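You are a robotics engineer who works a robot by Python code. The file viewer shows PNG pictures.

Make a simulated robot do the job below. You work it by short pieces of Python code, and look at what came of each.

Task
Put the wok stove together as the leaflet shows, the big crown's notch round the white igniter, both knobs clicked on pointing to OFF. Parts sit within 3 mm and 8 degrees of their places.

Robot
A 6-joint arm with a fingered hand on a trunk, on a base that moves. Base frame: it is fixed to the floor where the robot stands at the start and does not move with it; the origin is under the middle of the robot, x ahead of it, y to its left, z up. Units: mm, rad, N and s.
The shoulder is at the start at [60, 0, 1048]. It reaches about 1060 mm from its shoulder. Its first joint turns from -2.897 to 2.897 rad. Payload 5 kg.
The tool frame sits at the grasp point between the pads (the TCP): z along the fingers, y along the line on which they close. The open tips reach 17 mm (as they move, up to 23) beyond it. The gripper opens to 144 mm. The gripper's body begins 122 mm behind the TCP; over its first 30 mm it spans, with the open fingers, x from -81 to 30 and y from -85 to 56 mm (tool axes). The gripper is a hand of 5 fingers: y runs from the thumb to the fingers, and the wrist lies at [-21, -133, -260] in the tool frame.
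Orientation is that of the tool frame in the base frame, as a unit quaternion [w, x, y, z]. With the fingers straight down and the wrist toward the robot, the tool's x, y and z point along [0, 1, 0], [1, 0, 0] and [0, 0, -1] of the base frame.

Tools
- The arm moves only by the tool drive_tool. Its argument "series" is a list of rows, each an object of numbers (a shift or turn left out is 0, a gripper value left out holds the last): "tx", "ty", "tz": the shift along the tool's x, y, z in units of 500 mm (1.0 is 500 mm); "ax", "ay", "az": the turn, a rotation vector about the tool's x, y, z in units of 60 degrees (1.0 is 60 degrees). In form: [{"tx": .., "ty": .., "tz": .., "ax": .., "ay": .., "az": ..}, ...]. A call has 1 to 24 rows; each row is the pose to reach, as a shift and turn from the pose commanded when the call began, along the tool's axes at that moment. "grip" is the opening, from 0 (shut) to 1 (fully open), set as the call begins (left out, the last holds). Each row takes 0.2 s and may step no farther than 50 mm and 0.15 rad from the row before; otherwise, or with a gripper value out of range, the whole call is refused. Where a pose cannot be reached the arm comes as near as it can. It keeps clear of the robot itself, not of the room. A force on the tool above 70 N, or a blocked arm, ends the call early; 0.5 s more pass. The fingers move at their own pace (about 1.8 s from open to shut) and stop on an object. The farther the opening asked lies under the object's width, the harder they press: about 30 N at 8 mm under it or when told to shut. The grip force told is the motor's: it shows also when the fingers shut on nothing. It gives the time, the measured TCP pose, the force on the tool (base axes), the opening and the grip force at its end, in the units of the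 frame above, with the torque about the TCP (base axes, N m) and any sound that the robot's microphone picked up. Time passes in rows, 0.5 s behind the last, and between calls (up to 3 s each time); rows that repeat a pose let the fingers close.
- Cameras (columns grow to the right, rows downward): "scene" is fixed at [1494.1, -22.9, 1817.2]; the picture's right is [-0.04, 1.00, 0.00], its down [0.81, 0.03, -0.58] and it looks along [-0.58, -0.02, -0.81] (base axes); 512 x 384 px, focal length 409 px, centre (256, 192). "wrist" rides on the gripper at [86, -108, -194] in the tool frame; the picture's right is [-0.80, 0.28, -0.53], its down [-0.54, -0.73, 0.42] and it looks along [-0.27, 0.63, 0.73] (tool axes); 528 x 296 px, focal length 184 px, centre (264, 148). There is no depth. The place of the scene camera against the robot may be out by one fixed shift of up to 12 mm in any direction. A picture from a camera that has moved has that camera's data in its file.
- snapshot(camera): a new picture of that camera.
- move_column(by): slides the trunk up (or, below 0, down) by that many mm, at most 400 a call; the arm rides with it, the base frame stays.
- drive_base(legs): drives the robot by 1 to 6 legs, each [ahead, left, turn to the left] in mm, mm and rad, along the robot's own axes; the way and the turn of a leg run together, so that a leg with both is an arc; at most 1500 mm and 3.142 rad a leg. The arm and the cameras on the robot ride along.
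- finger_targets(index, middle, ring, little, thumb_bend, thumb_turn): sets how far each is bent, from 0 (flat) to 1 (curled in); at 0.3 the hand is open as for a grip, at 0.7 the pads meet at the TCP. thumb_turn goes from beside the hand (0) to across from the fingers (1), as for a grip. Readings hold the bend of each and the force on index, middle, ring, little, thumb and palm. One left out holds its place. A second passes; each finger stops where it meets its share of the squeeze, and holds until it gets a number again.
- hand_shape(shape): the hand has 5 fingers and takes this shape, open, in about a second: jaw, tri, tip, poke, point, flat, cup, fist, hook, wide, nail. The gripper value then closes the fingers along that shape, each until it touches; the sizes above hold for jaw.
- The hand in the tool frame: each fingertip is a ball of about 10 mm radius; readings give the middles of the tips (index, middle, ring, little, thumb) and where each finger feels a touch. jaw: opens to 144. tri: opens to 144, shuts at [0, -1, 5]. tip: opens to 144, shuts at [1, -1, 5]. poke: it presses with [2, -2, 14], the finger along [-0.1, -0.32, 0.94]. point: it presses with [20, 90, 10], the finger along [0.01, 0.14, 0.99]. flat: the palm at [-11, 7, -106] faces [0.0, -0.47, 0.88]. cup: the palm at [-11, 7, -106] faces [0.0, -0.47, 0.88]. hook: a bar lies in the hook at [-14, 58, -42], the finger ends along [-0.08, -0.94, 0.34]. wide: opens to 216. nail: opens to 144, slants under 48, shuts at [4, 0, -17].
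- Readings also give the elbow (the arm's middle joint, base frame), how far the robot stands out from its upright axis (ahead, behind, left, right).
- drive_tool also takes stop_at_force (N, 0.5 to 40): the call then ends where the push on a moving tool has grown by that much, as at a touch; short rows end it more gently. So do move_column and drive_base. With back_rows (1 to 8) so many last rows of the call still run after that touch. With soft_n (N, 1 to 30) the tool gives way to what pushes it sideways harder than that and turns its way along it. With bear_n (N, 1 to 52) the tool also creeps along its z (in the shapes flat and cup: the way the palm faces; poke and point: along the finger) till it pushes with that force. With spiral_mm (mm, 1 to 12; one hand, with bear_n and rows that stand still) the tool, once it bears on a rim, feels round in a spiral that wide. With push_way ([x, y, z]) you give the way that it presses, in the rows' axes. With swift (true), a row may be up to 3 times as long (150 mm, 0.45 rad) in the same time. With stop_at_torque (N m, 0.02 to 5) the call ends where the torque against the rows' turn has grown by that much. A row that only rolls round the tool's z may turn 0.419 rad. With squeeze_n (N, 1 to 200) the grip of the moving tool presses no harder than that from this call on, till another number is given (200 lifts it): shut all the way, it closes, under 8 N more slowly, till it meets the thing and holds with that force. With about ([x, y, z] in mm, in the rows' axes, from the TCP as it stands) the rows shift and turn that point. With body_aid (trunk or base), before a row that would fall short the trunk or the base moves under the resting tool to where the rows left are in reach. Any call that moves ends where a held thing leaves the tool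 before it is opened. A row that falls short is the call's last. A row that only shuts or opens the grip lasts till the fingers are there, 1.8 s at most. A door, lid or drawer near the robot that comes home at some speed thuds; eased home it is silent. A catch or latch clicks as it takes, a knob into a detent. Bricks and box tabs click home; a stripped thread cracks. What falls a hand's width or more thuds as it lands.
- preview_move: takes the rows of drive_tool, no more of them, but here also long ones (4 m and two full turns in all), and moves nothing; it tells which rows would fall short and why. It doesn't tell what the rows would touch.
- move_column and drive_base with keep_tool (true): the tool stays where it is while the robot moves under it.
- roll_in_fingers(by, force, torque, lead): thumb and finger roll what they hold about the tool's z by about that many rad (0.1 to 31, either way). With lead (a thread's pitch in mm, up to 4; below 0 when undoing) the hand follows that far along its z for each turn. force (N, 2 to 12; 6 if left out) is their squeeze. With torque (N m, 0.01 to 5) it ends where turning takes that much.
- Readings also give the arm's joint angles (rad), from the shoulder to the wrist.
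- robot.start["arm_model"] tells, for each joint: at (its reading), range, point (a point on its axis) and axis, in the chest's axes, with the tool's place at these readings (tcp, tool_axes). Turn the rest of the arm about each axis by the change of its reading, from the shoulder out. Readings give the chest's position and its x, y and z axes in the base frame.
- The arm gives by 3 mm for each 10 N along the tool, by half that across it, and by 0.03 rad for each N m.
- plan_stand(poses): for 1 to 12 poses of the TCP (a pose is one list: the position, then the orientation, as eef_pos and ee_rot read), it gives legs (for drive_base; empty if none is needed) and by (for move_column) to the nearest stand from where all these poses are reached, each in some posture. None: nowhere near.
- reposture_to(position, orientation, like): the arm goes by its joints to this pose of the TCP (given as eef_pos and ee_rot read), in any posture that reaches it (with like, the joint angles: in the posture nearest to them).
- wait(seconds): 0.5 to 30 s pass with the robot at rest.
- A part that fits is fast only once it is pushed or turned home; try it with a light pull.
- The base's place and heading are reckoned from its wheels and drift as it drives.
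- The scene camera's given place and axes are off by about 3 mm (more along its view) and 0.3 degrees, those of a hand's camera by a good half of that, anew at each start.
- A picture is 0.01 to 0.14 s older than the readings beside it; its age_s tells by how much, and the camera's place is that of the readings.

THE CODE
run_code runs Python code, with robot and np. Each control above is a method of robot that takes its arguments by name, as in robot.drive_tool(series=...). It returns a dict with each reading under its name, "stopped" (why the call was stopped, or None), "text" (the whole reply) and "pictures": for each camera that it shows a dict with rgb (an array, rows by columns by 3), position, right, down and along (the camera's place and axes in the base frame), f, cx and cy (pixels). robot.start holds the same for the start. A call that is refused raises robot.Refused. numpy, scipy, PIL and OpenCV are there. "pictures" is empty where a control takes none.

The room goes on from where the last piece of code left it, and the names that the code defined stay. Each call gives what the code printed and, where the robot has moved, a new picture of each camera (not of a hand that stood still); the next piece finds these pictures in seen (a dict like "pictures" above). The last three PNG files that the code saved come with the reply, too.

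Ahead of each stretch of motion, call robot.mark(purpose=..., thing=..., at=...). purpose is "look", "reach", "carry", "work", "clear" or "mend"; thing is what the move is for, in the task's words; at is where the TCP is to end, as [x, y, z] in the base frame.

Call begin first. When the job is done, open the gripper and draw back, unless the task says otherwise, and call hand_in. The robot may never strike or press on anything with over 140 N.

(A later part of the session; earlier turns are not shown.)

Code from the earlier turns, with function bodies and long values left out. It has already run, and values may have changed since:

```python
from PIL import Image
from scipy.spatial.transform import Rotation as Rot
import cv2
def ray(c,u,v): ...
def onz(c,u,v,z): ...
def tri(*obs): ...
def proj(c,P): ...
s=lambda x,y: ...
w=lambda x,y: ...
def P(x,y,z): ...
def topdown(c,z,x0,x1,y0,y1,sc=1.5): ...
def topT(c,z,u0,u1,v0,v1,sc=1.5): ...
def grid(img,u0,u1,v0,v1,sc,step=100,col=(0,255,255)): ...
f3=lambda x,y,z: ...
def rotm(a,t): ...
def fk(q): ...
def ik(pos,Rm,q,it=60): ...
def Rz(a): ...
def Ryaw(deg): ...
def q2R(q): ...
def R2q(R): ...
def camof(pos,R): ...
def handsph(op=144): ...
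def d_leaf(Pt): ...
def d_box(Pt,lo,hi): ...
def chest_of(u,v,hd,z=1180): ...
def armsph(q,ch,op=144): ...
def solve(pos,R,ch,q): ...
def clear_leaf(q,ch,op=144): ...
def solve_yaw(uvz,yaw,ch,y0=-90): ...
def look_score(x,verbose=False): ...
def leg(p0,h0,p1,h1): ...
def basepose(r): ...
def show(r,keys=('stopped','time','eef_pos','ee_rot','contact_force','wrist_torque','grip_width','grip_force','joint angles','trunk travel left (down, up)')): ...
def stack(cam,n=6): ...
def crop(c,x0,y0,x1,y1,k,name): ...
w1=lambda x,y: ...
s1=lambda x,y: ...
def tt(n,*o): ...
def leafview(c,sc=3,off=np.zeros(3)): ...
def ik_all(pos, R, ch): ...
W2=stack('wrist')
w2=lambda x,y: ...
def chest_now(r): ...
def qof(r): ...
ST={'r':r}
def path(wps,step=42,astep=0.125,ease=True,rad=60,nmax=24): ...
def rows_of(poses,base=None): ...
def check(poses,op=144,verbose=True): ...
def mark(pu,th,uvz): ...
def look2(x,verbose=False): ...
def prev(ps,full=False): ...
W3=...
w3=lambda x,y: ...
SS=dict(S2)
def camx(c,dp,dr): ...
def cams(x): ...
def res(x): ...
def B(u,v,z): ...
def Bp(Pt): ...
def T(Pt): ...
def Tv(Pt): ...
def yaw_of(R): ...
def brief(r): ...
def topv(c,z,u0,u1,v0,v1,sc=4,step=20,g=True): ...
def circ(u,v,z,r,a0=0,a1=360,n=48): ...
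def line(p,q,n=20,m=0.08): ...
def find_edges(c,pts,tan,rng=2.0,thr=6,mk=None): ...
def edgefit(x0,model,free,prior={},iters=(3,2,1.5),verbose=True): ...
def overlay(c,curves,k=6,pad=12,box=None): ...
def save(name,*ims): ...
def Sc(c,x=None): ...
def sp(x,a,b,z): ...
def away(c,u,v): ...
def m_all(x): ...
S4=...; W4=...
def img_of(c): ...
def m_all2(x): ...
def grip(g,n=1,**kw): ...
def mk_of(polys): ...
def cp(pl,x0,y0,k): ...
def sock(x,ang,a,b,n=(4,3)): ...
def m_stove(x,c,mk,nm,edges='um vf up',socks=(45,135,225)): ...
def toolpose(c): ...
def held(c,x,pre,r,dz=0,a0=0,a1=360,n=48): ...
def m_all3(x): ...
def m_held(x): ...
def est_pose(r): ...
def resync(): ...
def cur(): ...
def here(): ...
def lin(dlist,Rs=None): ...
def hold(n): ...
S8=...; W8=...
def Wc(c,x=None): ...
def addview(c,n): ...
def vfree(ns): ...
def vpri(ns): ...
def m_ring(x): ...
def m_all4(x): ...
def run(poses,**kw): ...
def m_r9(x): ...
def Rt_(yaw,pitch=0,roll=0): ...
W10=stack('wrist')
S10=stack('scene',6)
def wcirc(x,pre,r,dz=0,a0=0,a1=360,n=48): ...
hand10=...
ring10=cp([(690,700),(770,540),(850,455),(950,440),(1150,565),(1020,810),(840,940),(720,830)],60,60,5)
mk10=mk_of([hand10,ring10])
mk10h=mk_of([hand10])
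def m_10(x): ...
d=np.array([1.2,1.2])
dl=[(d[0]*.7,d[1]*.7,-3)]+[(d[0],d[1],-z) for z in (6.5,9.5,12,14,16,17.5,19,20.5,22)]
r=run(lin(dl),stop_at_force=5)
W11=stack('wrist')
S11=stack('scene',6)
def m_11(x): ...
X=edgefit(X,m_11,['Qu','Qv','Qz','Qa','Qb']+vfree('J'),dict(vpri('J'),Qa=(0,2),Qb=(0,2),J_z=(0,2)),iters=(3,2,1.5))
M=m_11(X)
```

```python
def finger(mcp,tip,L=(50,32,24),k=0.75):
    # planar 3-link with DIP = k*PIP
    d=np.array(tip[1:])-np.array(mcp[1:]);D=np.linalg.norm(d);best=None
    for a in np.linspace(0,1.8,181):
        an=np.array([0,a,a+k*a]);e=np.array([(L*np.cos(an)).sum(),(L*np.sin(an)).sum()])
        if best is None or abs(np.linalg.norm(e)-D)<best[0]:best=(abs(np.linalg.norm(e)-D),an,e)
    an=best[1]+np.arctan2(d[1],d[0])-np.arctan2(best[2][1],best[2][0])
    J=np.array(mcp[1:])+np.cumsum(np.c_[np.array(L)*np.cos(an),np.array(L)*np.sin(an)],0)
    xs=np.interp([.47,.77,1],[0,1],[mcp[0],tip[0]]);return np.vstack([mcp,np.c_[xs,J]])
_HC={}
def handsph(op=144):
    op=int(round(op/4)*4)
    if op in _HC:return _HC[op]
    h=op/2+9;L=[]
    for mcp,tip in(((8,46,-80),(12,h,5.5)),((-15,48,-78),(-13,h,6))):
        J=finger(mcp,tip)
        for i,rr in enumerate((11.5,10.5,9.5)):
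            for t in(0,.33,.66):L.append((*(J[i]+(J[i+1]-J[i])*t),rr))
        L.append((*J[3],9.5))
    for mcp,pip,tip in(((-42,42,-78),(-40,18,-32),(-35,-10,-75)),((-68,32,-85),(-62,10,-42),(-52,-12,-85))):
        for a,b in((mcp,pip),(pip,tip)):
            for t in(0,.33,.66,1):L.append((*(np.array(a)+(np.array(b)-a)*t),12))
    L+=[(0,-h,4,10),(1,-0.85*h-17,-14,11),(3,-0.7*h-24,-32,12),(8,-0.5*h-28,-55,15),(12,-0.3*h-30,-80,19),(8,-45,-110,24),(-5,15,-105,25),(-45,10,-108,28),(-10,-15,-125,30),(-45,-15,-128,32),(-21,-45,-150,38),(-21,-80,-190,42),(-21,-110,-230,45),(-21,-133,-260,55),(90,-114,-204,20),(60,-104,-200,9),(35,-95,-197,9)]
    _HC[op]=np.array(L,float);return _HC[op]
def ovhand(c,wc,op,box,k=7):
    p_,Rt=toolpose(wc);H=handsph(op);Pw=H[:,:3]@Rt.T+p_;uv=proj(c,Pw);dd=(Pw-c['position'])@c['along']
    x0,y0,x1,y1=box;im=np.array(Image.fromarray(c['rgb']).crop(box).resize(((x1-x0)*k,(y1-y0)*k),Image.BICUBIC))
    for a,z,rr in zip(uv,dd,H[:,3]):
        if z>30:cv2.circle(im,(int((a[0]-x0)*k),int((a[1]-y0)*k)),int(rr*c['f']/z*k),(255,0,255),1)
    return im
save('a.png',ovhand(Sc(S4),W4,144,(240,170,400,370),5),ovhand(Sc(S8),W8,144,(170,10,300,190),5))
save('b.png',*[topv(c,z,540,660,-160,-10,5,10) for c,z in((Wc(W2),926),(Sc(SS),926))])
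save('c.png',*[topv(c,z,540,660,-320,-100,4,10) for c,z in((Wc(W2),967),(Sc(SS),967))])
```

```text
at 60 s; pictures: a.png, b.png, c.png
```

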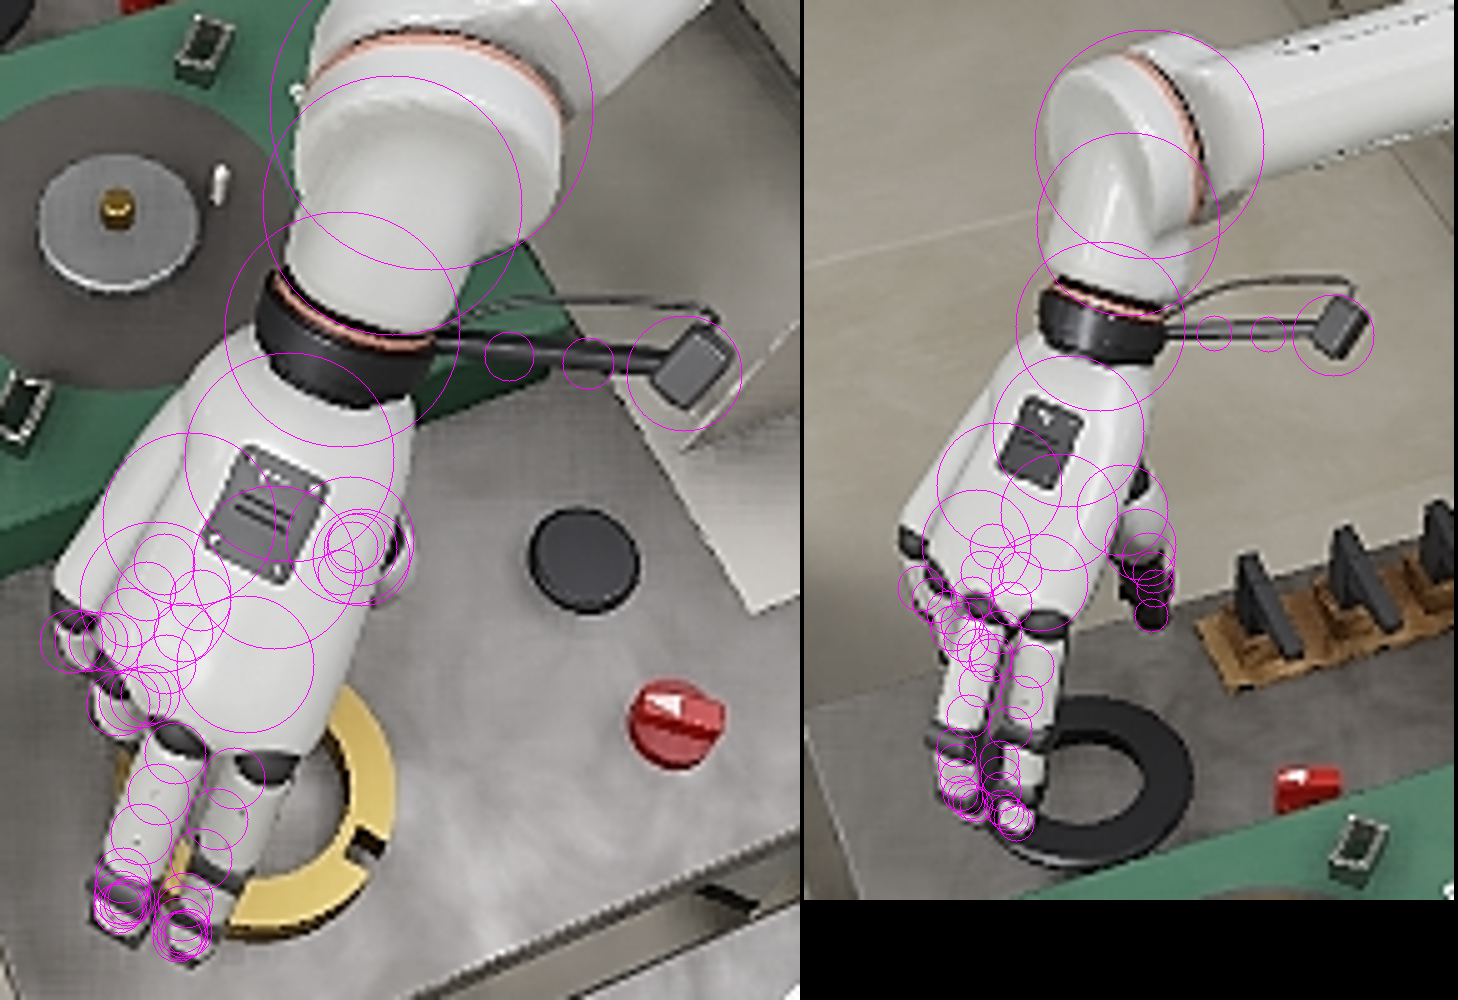

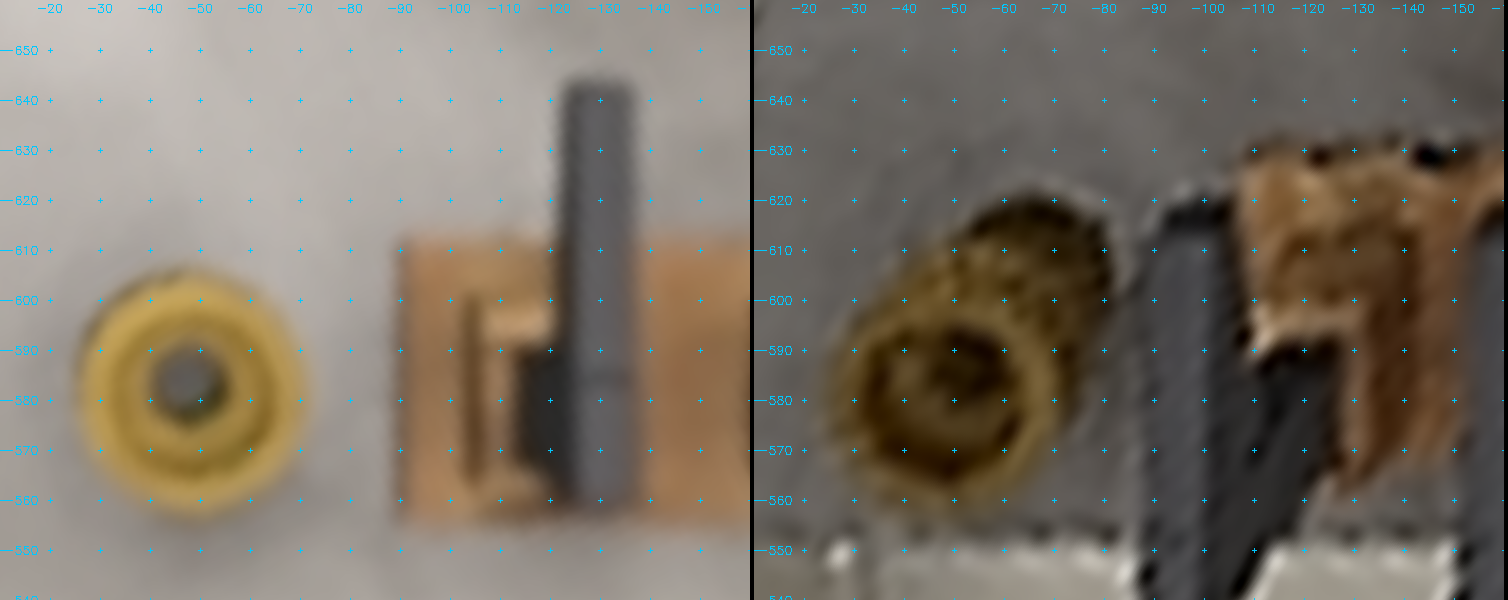

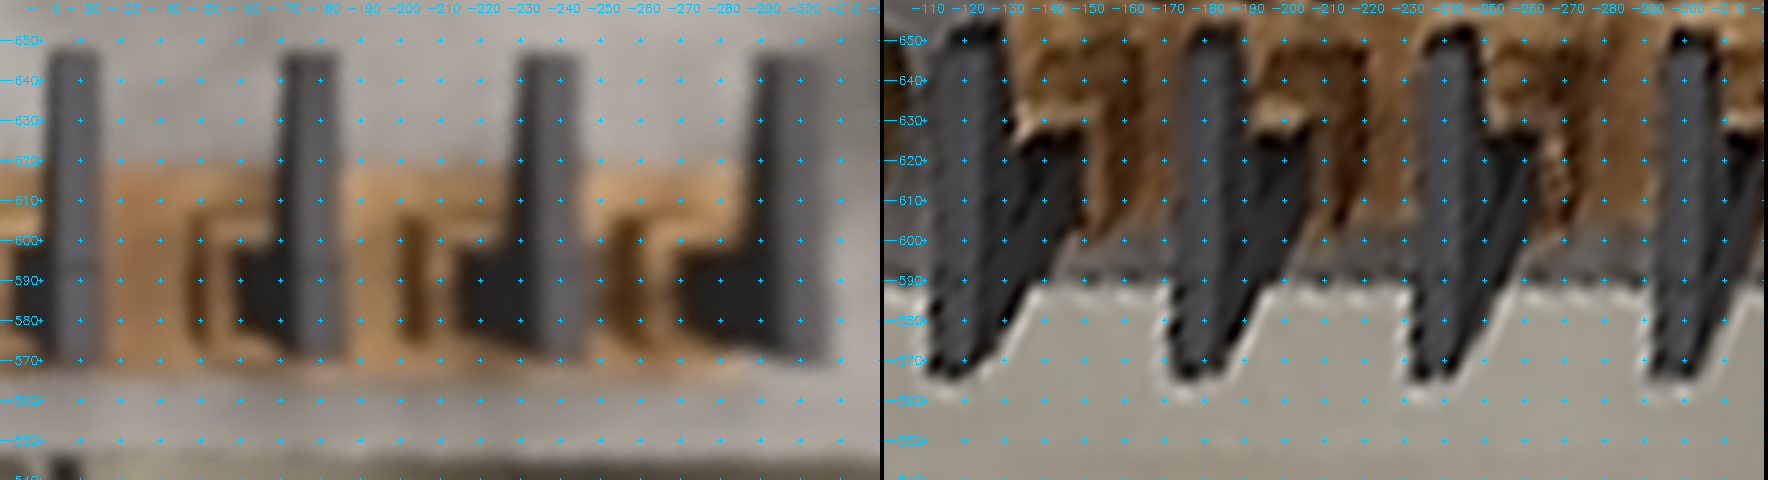

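```python
_hs=handsph
_HC.clear()
def handsph(op=144):
    H=_hs(op).copy();H[:10,0]=np.linspace(14,12,10);return np.vstack([H,[[12,15,-105,20],[8,-15,-125,22]]])
ENV={}
def obox(c,hs,ang=0): return ('b',np.array(c,float),np.array(hs,float),ang)
def ocyl(u,v,z0,z1,r): return ('c',u,v,z0,z1,r)
ENV['table']=obox((878,-272,450),(352,298,450.4))
ENV['stove']=obox((875.5,-376,935),(124,151.5,34.4))
ENV['board']=obox((585,-209,902),(29,120,2))
SV=[-300.5,-240,-179.5,-119]
for i,v in enumerate(SV):
    ENV['blk%d'%i]=obox((581,v,912),(19,13,11));ENV['post%d'%i]=obox((581,v,936),(12.5,6,32));ENV['arm%d'%i]=obox((608,v,961),(39.5,6,7))
for a in(45,135,225,315):ENV['sock%d'%a]=obox((*sp(X,113*np.cos(np.radians(a)),113*np.sin(np.radians(a)),0)[:2],978),(16,10,8.3),a)
ENV['burner']=ocyl(875.5,-407.3,969,1003,62.6)
ENV['knob1']=ocyl(699,-313,900,933,19);ENV['knob2']=ocyl(1170,-260,900,933,19);ENV['cap']=ocyl(1089,-256.6,900,912,26)
ENV['stem1']=ocyl(835,-263,969,984,3.5);ENV['stem2']=ocyl(915,-263,969,984,3.5)
def d_obj(Pt,o):
    if o[0]=='b':
        Q=(Pt-o[1])@Rz(np.radians(o[3]));d=np.abs(Q)-o[2]
        return np.linalg.norm(np.maximum(d,0),axis=1)+np.minimum(d.max(1),0)
    a=np.hypot(Pt[:,0]-o[1],Pt[:,1]-o[2])-o[5];b=np.maximum(o[3]-Pt[:,2],Pt[:,2]-o[4])
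    return np.hypot(np.maximum(a,0),np.maximum(b,0))+np.minimum(np.maximum(a,b),0)
GP=np.array([[u,v,z] for u in(800,1055) for z in np.arange(902,1101,8) for v in np.arange(-186+(z-902)*(186-119)/198,-5-(z-900)*152/264,8)])
def clear_all(q,ch,op,skip=()):
    L=armsph(q,ch,op);Pt=T(L[:,:3]);out={}
    out['leaf']=(d_leaf(Pt)-L[:,3]).min()
    out['gusset']=(np.linalg.norm(Pt[:,None]-GP[None],axis=2).min(1)-L[:,3]).min()
    for n,o in ENV.items():
        if n not in skip:out[n]=(d_obj(Pt,o)-L[:,3]).min()
    return out
def check(poses,op=144,skip=(),verbose=True,q=None):
    r=ST['r'];ch=chest_now(r);q=qof(r) if q is None else q;mc={};mq=0;me=0;m6=9;qs=[]
    for i,(p_,R_) in enumerate(poses):
        q2,e=solve(p_,R_,ch,q);mq=max(mq,np.abs(q2-q).max());q=q2;me=max(me,e);m6=min(m6,abs(q[4]));qs.append(q)
        for k,v in clear_all(q,ch,op(i) if callable(op) else op,skip).items():
            if v<mc.get(k,(1e9,))[0]:mc[k]=(v,i)
    if verbose:print('rows',len(poses),'clear',['%s %.0f@%d'%(k,v[0],v[1]) for k,v in sorted(mc.items(),key=lambda a:a[1][0])[:4]],'max dq',round(mq,2),'err',round(me,4),'min q6',round(m6,2),'min q2',round(min(k[1] for k in qs),2),'q end',q.round(2))
    return qs
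print(T(tri((Wc(W4),660/4,402/4),(Wc(W3),766/4,372/4),(Wc(W10),146,20))[0]),'wheel hub')
h=here()
for yw in(-125,-132,-140,-148):
    ps=path([((h[0],h[1],1052),cur()[1]),((660,-300,1065),Ryaw(-85)),((585,-90,1030),Ryaw(yw+8)),((582,-48.7,985),Ryaw(yw)),((582,-48.7,925),Ryaw(yw))],rad=45)
    print(yw,end=' ');qs=check(ps,66,skip=('burner','table','stove','sock135','sock315'))
    print(np.array(qs)[-6:].round(2))
```

```text
[1336.992 -410.885  896.406] wheel hub
-125 rows 16 clear ['blk3 -2@15', 'post3 3@13', 'arm3 3@13', 'board 6@15'] max dq 0.34 err 0.0001 min q6 0.34 min q2 -0.01 q end [ 1.11  0.16  2.45  1.68  0.34 -2.27]
[[ 0.93  0.03  2.23  0.71  0.55 -1.43]
 [ 1.01 -0.01  2.3   0.76  0.5  -1.44]
 [ 1.07 -0.01  2.37  0.89  0.43 -1.51]
 [ 1.1   0.04  2.43  1.2   0.35 -1.78]
 [ 1.11  0.12  2.45  1.54  0.34 -2.11]
 [ 1.11  0.16  2.45  1.68  0.34 -2.27]]
-132 rows 16 clear ['blk3 3@15', 'board 6@15', 'post3 9@13', 'arm3 9@13'] max dq 0.51 err 0.0 min q6 0.24 min q2 -0.04 q end [ 1.07  0.14  2.48  1.97  0.25 -2.38]
[[ 0.91  0.01  2.25  0.68  0.47 -1.27]
 [ 0.98 -0.03  2.32  0.71  0.41 -1.24]
 [ 1.03 -0.04  2.4   0.84  0.32 -1.29]
 [ 1.06  0.02  2.46  1.27  0.24 -1.66]
 [ 1.07  0.1   2.48  1.78  0.24 -2.17]
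 [ 1.07  0.14  2.48  1.97  0.25 -2.38]]
-140 rows 18 clear ['board 7@17', 'blk3 10@17', 'post3 15@15', 'arm3 15@15'] max dq 0.99 err 0.0001 min q6 0.1 min q2 -0.06 q end [ 1.02  0.13  2.5   2.52  0.17 -2.72]
[[ 0.9  -0.03  2.3   0.58  0.36 -0.99]
 [ 0.95 -0.06  2.36  0.55  0.29 -0.88]
 [ 0.99 -0.06  2.43  0.64  0.2  -0.87]
 [ 1.01  0.    2.48  1.36  0.1  -1.52]
 [ 1.02  0.09  2.5   2.33  0.14 -2.51]
 [ 1.02  0.13  2.5   2.52  0.17 -2.72]]
-148 rows 19 clear ['board 9@18', 'blk3 18@18', 'post3 22@16', 'arm3 22@16'] max dq 1.57 err 0.0432 min q6 0.04 min q2 -0.07 q end [ 0.96  0.12  2.51 -2.86  0.16  2.88]
[[ 0.87 -0.05  2.33  0.32  0.28 -0.57]
 [ 0.9  -0.07  2.38  0.14  0.23 -0.3 ]
 [ 0.93 -0.07  2.44 -0.11  0.15  0.05]
 [ 0.95 -0.01  2.49 -1.2   0.04  1.23]
 [ 0.96  0.08  2.51 -2.78  0.11  2.77]
 [ 0.96  0.12  2.51 -2.86  0.16  2.88]]
at 60 s; pictures: none, as the robot has not moved
```

```python
h=here()
ps=hold(2)+path([((h[0],h[1],1056),cur()[1]),((660,-300,1068),Ryaw(-85)),((590,-110,1055),Ryaw(-128)),((582,-48.7,1030),Ryaw(-142))],rad=42)
qs=check(ps,144,skip=('burner',))
if prev(ps):
    mark('clear','ring cap',(h[0],h[1],1050))
    r=run(ps,grip=1.0)
    W12=stack('wrist');S12=stack('scene',8)
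    crop(W12,100,100,340,296,6,'a.png');crop(S12,210,160,320,260,10,'b.png')
```

```text
rows 18 clear ['sock315 9@0', 'sock135 14@0', 'stove 20@0', 'leaf 46@11'] max dq 0.17 err 0.0001 min q6 0.24 min q2 -0.15 q end [ 1.   -0.15  2.45  0.2   0.24 -0.38]
every row is in reach
t 70.3 stop None uvz [ 581.2  -50.7 1027.2] yaw -141.9 z [ 0.003 -0.002 -1.   ] F(uvz) [-0.  -0.1  0.6] M [ 0.   -0.01 -0.01] w 137.2 gf 0.1 trunk [-585.0, 5.0]
  cmd [ 582.   -48.7 1030. ] cam-cmd [ 0.9 -0.9 -2.4] [-0.21 -0.06  0.17] read-cmd [-0.8 -2.  -2.8]
at 71 s; pictures: scene, wrist, a.png, b.png
```

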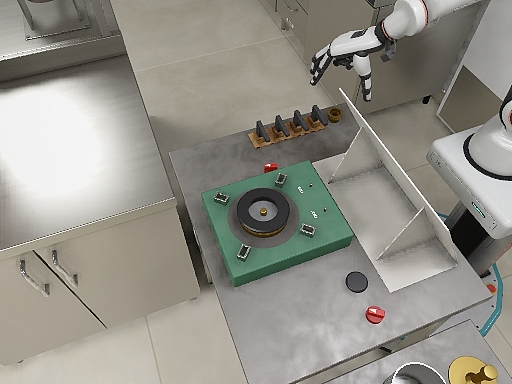

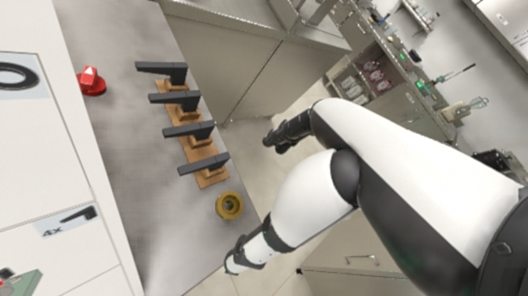

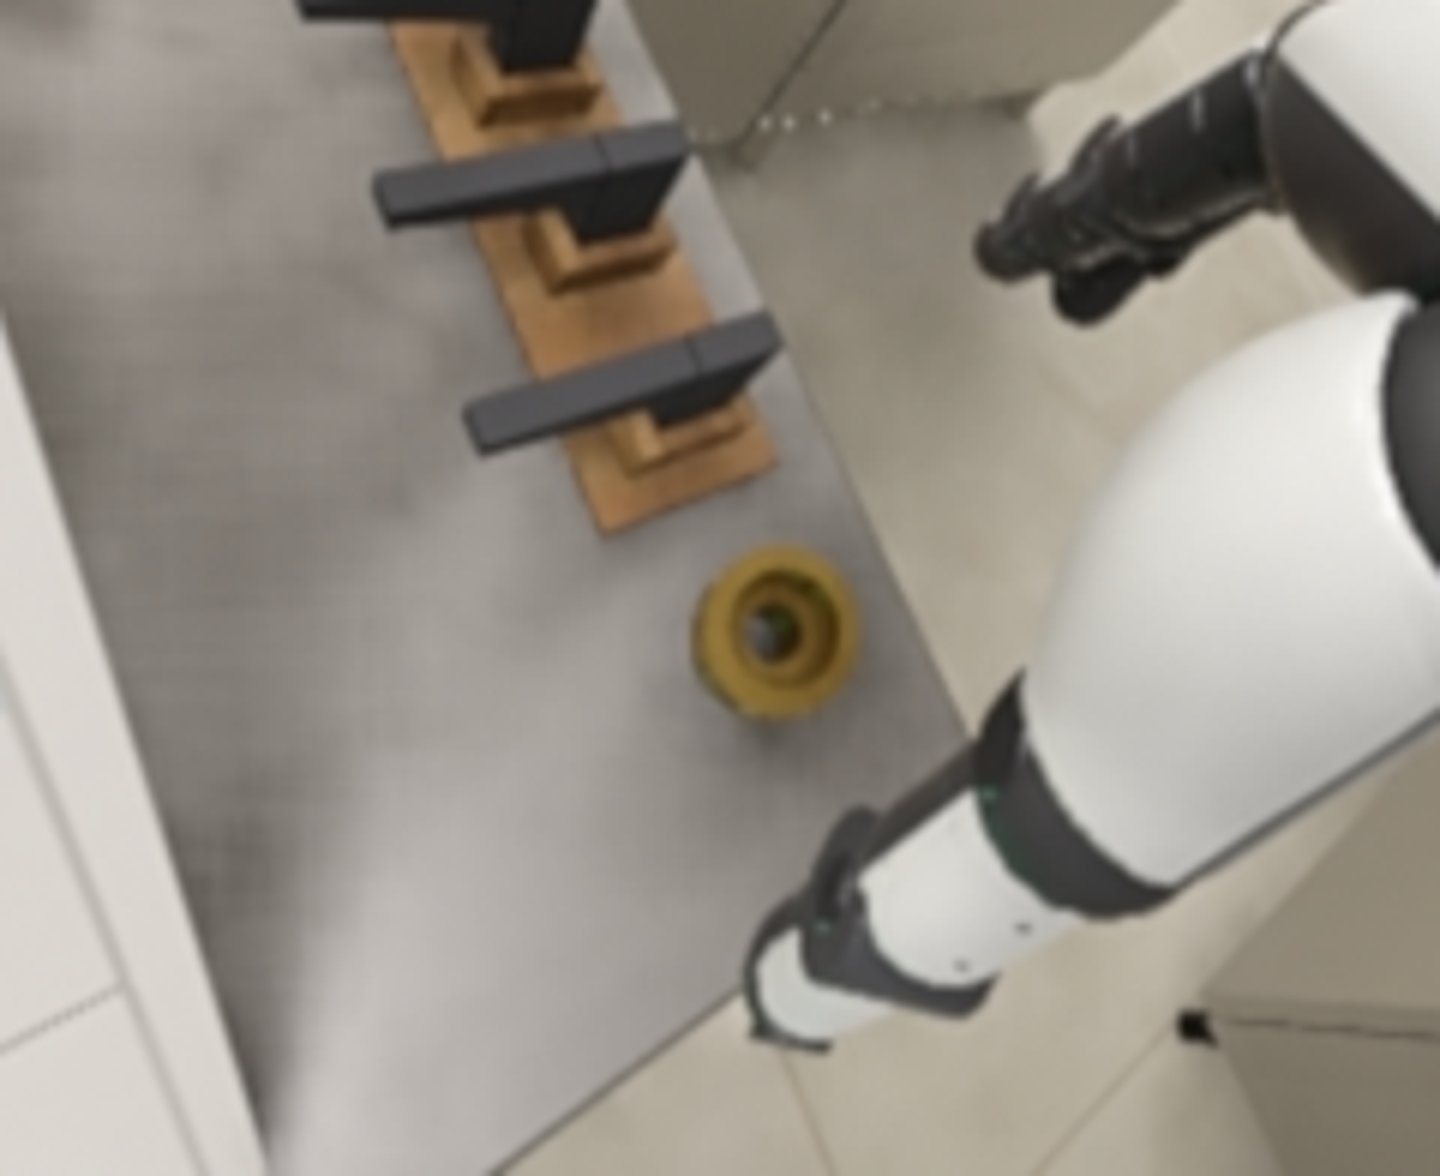

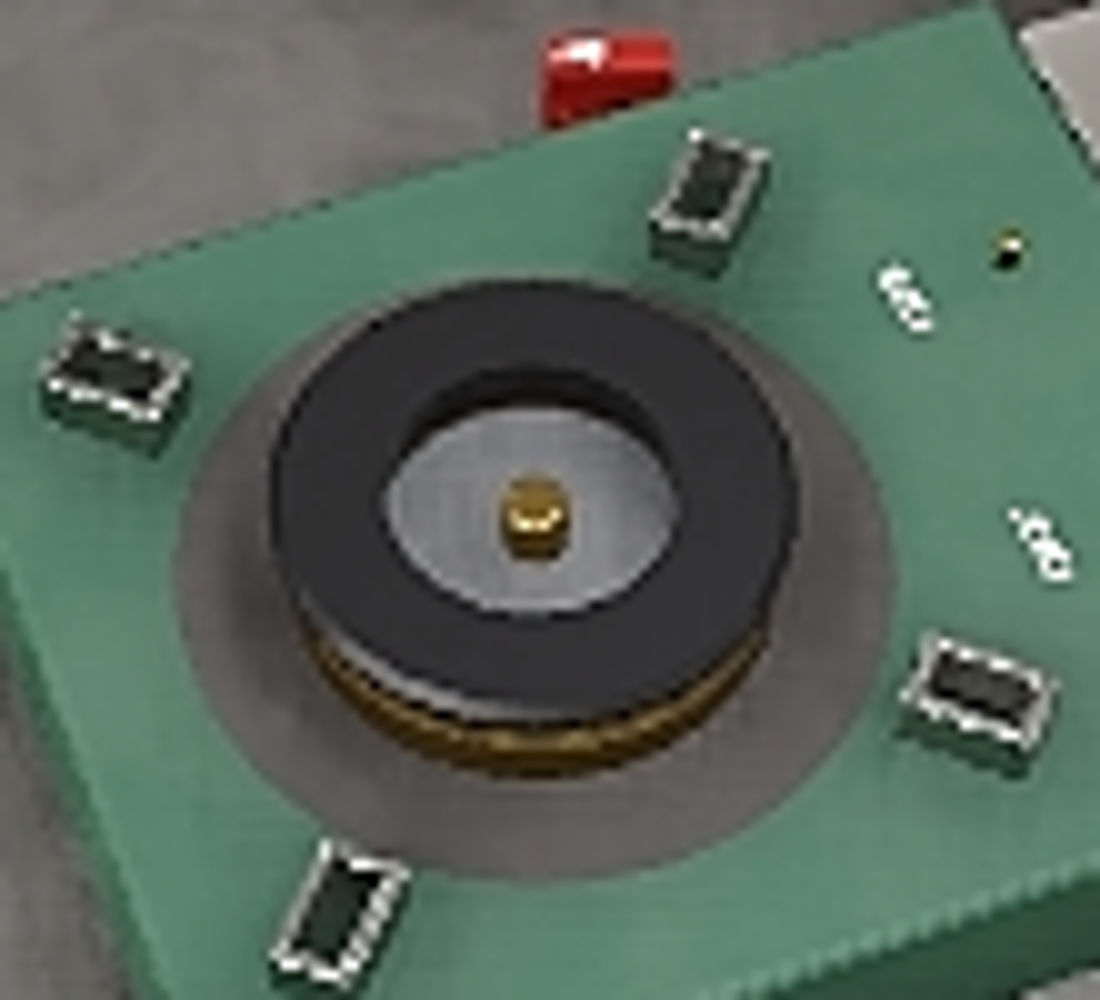

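```python
addview(W12,'K')
def m_r12(x):
    S=Sc(S12,x);a=away(S,x['Qu'],x['Qv'])
    return [('So',S,wcirc(x,'Q',x['rro'],0,a-90,a+90,30),None),('Si',S,wcirc(x,'Q',x['rri'],0,a+85,a+275,20),None),('Sib',S,wcirc(x,'Q',x['rri'],-x['rl'],a-60,a+60,12),None)]
X.update(Qa=0,Qb=0,Qz=1002.5)
X=edgefit(X,m_r12,['Qu','Qv'],{},iters=(2,1.5))
X.update(mu=582,mv=-48.7,mz=926,mro=23.5,mri=15.5,mrh=7.5,mzh=919,mt=10,uz=968,u0=569,u1=647,uw=5.8,uv0=-300.5,uv1=-240,uv2=-179.5,uv3=-119,ut=12)
def m_small(x):
    K=Wc(W12,x);A=Wc(W2,x);S=Sc(SS,x);L=[]
    for nm,c in(('K',K),('A',A),('S',S)):
        a=away(c,x['mu'],x['mv'])
        L+=[(nm+'o',c,circ(x['mu'],x['mv'],x['mz'],x['mro'],a-100,a+100,20),None),(nm+'i',c,circ(x['mu'],x['mv'],x['mz'],x['mri'],n=20),None)]
    a=away(K,x['mu'],x['mv']);L+=[('Kob',K,circ(x['mu'],x['mv'],x['mz']-x['mt'],x['mro'],a+125,a+235,12),None),('Kh',K,circ(x['mu'],x['mv'],x['mzh'],x['mrh'],n=12),None)]
    for i in range(4):
        v=x['uv%d'%i];z=x['uz']
        for nm,c in(('K',K),('A',A)):
            L+=[(nm+'far%d'%i,c,line((x['u0'],v-x['uw'],z),(x['u1'],v-x['uw'],z),10),None),(nm+'heel%d'%i,c,line((x['u0'],v-x['uw'],z),(x['u0'],v+x['uw'],z),3,.3),None)]
            if i>=2 or nm=='A':L+=[(nm+'tip%d'%i,c,line((x['u1'],v-x['uw'],z),(x['u1'],v+x['uw'],z),3,.3),None)]
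            L+=[(nm+'low%d'%i,c,line((612,v+x['uw'],z-x['ut']),(x['u1'],v+x['uw'],z-x['ut']),6),None)]
        L+=[('Sn%d'%i,S,line((x['u0'],v+x['uw'],z),(x['u1'],v+x['uw'],z),10),None)]
    return L
X=edgefit(X,m_small,['mu','mv','mz','mro','mri','mrh','mzh','mt','uz','u0','u1','uw','uv0','uv1','uv2','uv3','ut']+vfree('K'),vpri('K'),iters=(2,1.5,1.2))
M=m_small(X)
save('a.png',overlay(Wc(W12),[m[2] for m in M if m[0][0]=='K'],8),overlay(Sc(S12),[m[2] for m in m_r12(X)],9))
save('b.png',ovhand(Sc(S12),W12,144,(300,0,440,110),9))
```

```text
Qu=876.22(0.20)  Qv=-408.40(0.17)
So:30 -0.09/0.13  Si:20 0.10/0.22  Sib:12 0.76/0.35
mu=581.62(0.21)  mv=-48.32(0.13)  mz=927.73(0.40)  mro=23.00(0.13)  mri=16.55(0.10)  mrh=8.38(0.18)  mzh=920.16(0.74)  mt=12.55(0.83)  uz=969.77(0.48)  u0=568.46(0.35)  u1=648.06(0.26)  uw=5.81(0.21)  uv0=-299.10(0.24)  uv1=-239.05(0.23)  uv2=-179.02(0.19)  uv3=-119.20(0.15)  ut=13.45(0.85)  K_x=-1.20(0.46)  K_y=0.34(0.41)  K_z=0.19(0.40)  K_a=0.05(0.07)  K_b=0.00(0.07)  K_c=-0.06(0.09)
Ko:10 -0.02/0.06  Ki:20 0.05/0.07  Ao:20 0.02/0.11  Ai:20 -0.15/0.15  So:12 0.00/0.38  Si:20 0.11/0.15  Kob:11 0.08/0.36  Kh:10 0.00/0.08  Kfar0:9 0.08/0.61  Kheel0:3 0.09/0.27  Klow0:5 -0.01/0.65  Afar0:10 0.01/0.23  Aheel0:3 -0.14/0.06  Atip0:3 0.10/0.00  Alow0:6 0.04/0.30  Sn0:10 -0.11/0.19  Kfar1:9 -0.15/0.63  Kheel1:3 -0.03/0.53  Klow1:6 0.01/0.53  Afar1:7 0.14/0.22  Aheel1:3 -0.30/0.00  Atip1:3 0.18/0.06  Alow1:6 -0.02/0.30  Sn1:8 -0.03/0.20  Kfar2:9 -0.12/0.54  Kheel2:2 0.16/0.06  Ktip2:1 -0.98/0.00  Klow2:6 0.02/0.49  Afar2:10 -0.00/0.33  Aheel2:3 -0.55/0.00  Atip2:3 0.10/0.00  Alow2:6 -0.07/0.22  Sn2:7 0.01/0.26  Kfar3:10 -0.06/0.27  Kheel3:3 0.02/0.06  Ktip3:0 0.00/0.00  Klow3:6 0.03/0.34  Afar3:10 -0.12/0.26  Aheel3:3 0.36/0.12  Atip3:3 -0.15/0.10  Alow3:6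 0.00/0.24  Sn3:8 0.12/0.16
at 71 s; pictures: a.png, b.png
```

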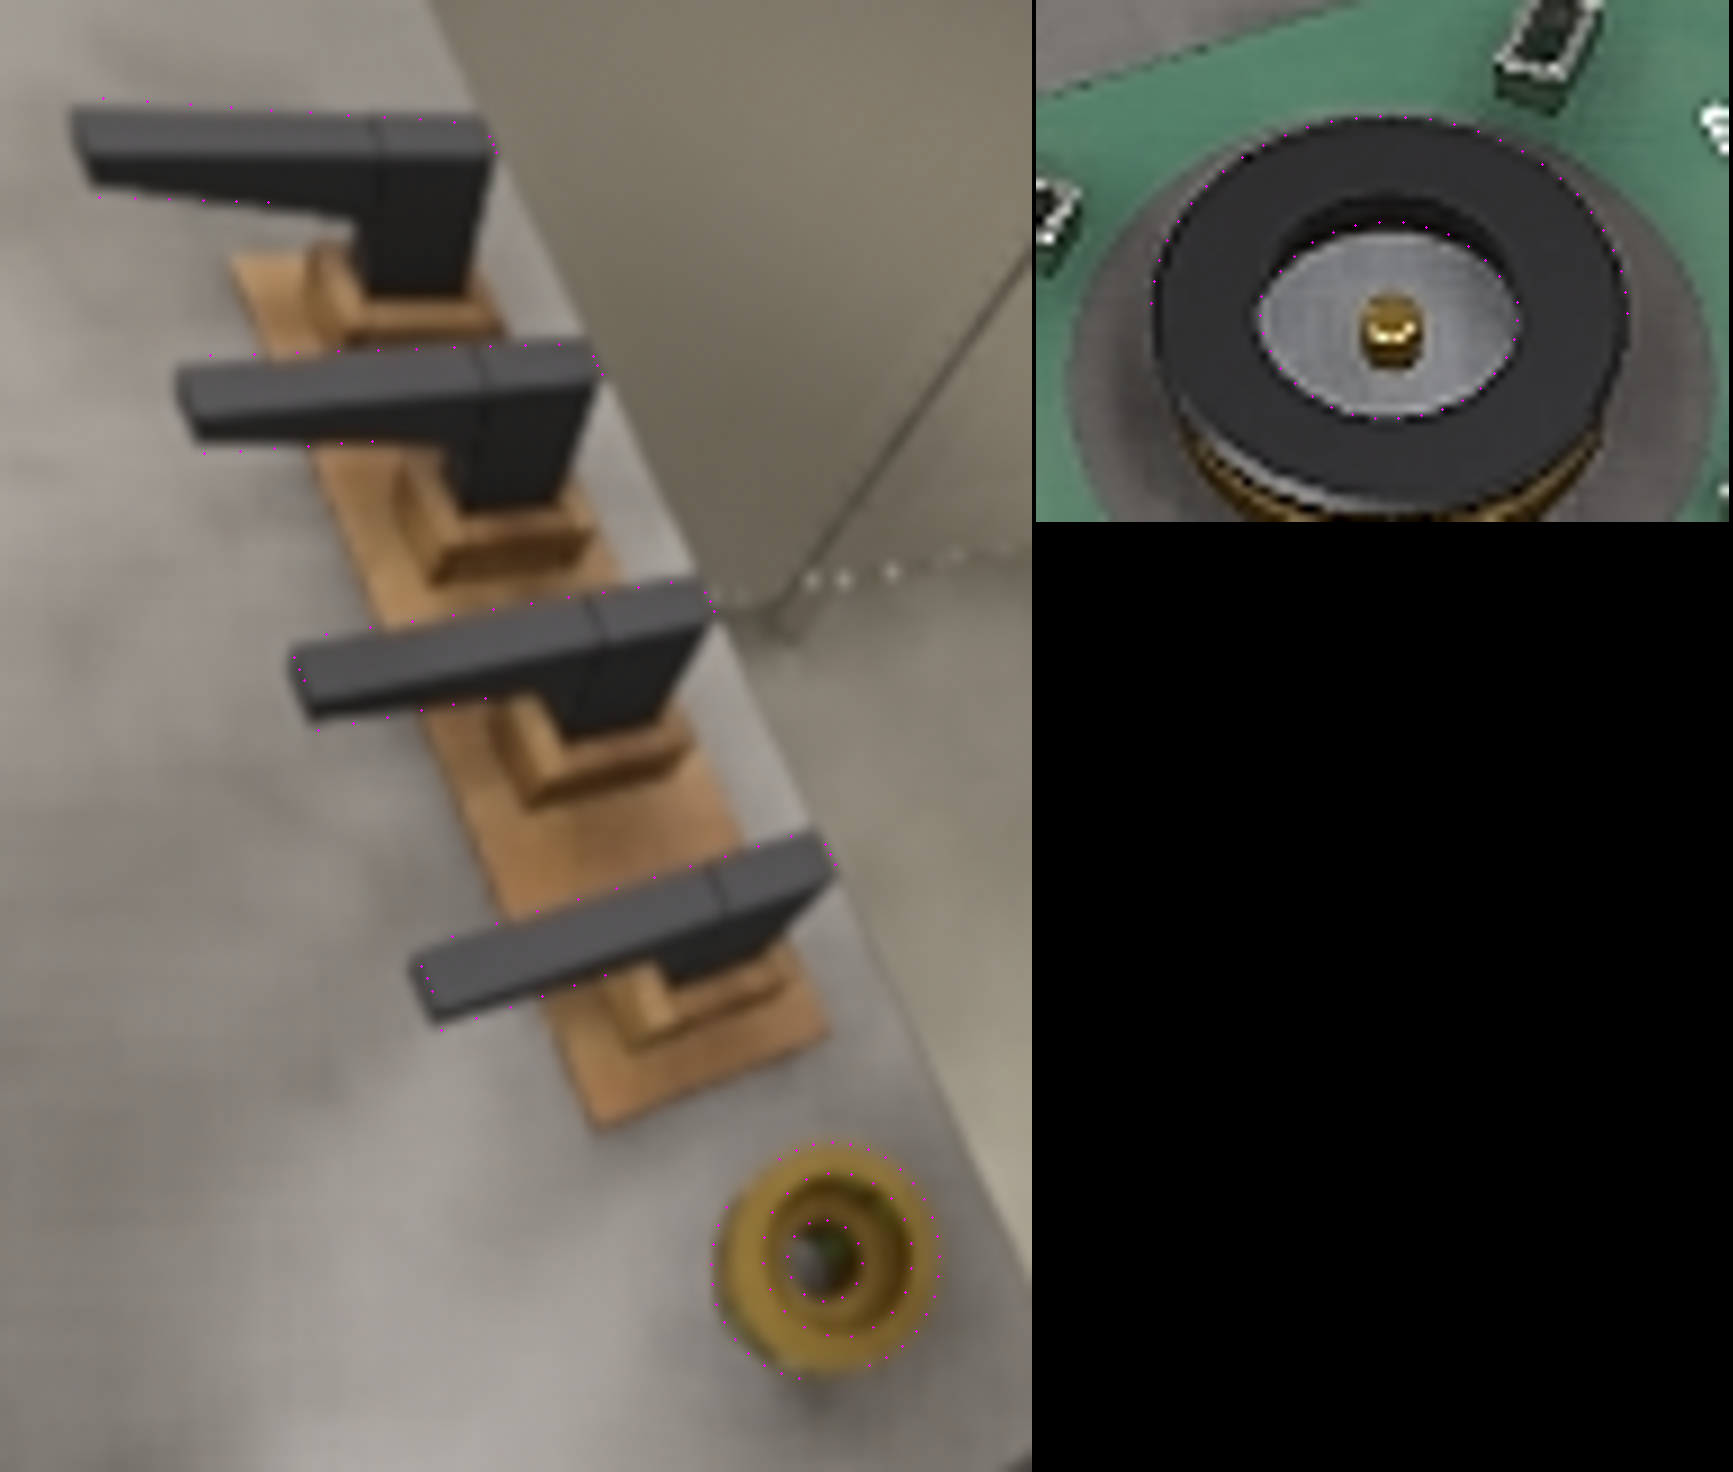

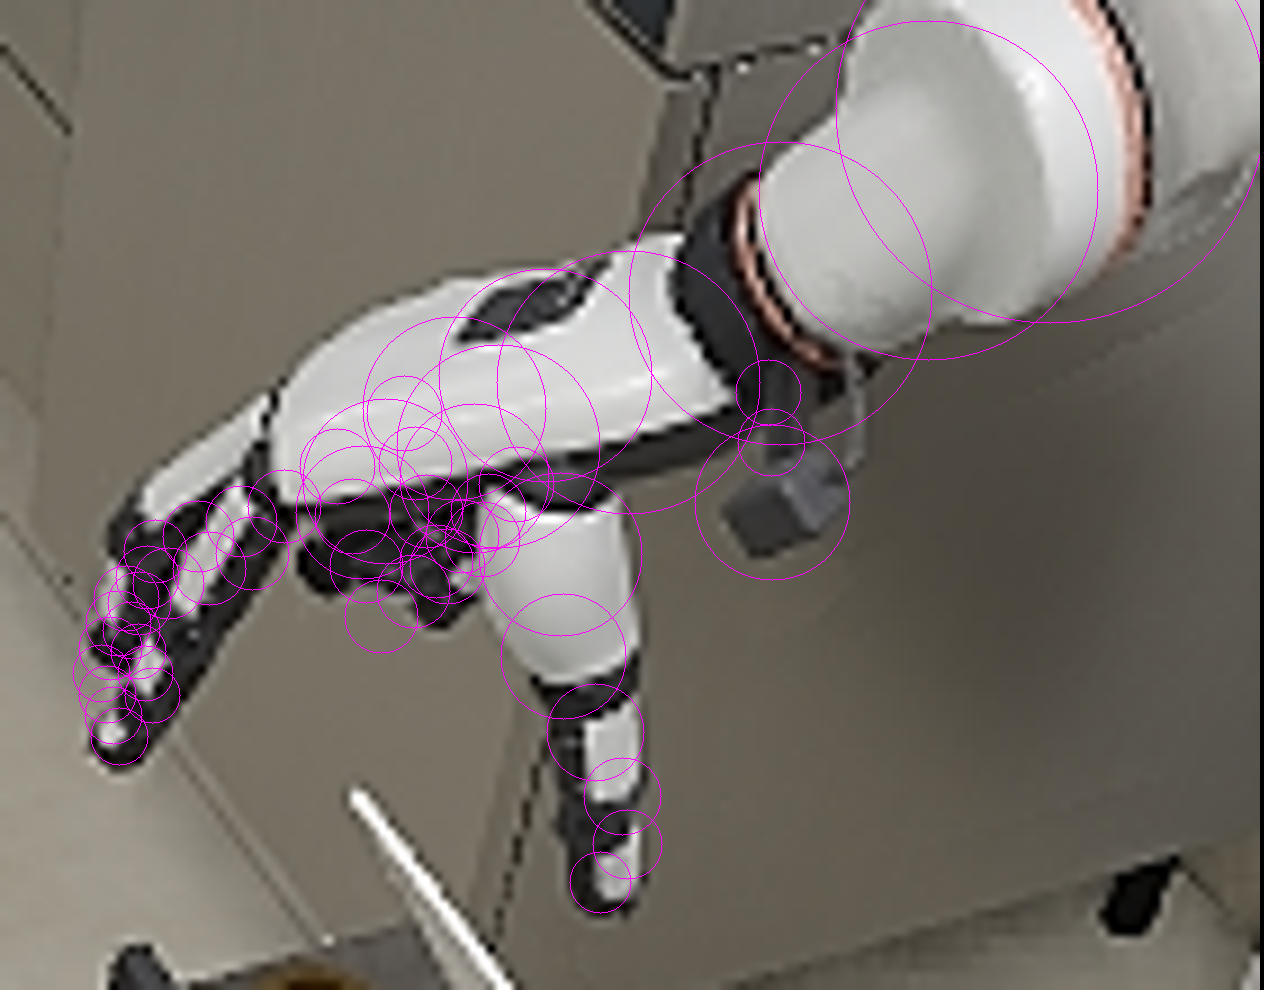

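```python
for i in range(4):SV[i]=X['uv%d'%i]
def true_pose(c):
    n=c['nm'];p_,R_=toolpose(c);return p_+np.array([X[n+'_'+k] for k in'xyz']),Rot.from_rotvec(np.radians([X[n+'_'+k] for k in'abc'])).as_matrix()@R_
pt,Rt=true_pose(W12);pt=(2*pt+np.array(r['eef_pos']))/3;ST['cmd']=(pt,Rt);print(here())
def col(by,**kw):
    r=robot.move_column(by=by,**kw);ST['r']=r;brief(r);p0,R0=cur();ST['cmd']=(p0+[0,0,by],R0)
    pc,Rc,pr,Rr=est_pose(r);p0,R0=cur();print('  cmd',T(p0).round(1),'cam-cmd',Tv(pc-p0).round(1),'read-cmd',Tv(pr-p0).round(1))
    if r['stopped']:resync()
    return r
yw=-142;yv=np.array([np.cos(np.radians(yw)),np.sin(np.radians(yw))])
g=np.array([581.6,-48.3])-1.2*yv;h=here()
ps=[(B(*(h[:2]+(g-h[:2])*t),h[2]+(1015-h[2])*t),Rt_(yw,-1.5*t)) for t in(.2,.45,.7,.9,1)]
check(ps,66)
mark('reach','small crown',(g[0],g[1],929))
r=run(ps,grip=66/144);print(r['fingertips'])
r=col(-86)
W13=stack('wrist',4);S13=stack('scene',4);crop(W13,150,100,340,296,6,'a.png');crop(S13,270,30,400,150,9,'b.png')
```

```text
[ 581.72   -49.371 1027.638]
rows 5 clear ['post3 44@4', 'arm3 44@4', 'blk3 81@4', 'post2 90@4'] max dq 0.05 err 0.0001 min q6 0.15 min q2 -0.15 q end [ 1.   -0.14  2.49  0.38  0.15 -0.52]
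t 72.4 stop None uvz [ 581.5  -48.5 1014.6] yaw -141.9 z [-0.018 -0.014 -1.   ] F(uvz) [0.3 0.2 0.5] M [ 0.    0.   -0.01] w 69.2 gf 0.0 trunk [-585.0, 5.0]
  cmd [ 582.5  -47.6 1015. ] cam-cmd [-0.8  0.4 -0.7] [ 0.15 -0.04  0.07] read-cmd [-1.1 -1.  -0.4]
[[12.5, 43.8, 6.3], [-11.9, 44.3, 6.4], [-34.8, -9.9, -78.5], [-51.7, -11.5, -87.3], [-0.4, -45.7, 4.7]]
t 74.0 stop None uvz [582.4 -48.3 928.9] yaw -141.8 z [-0.017 -0.012 -1.   ] F(uvz) [ 0.4 -0.8 -0.1] M [ 0.01 -0.    0.  ] w 66.0 gf 0.0 trunk [-499.0, 91.0]
  cmd [582.5 -47.6 929. ] cam-cmd [-0.6  1.1 -0.4] read-cmd [-0.2 -0.7 -0.1]
at 74 s; pictures: scene, wrist, a.png, b.png
```

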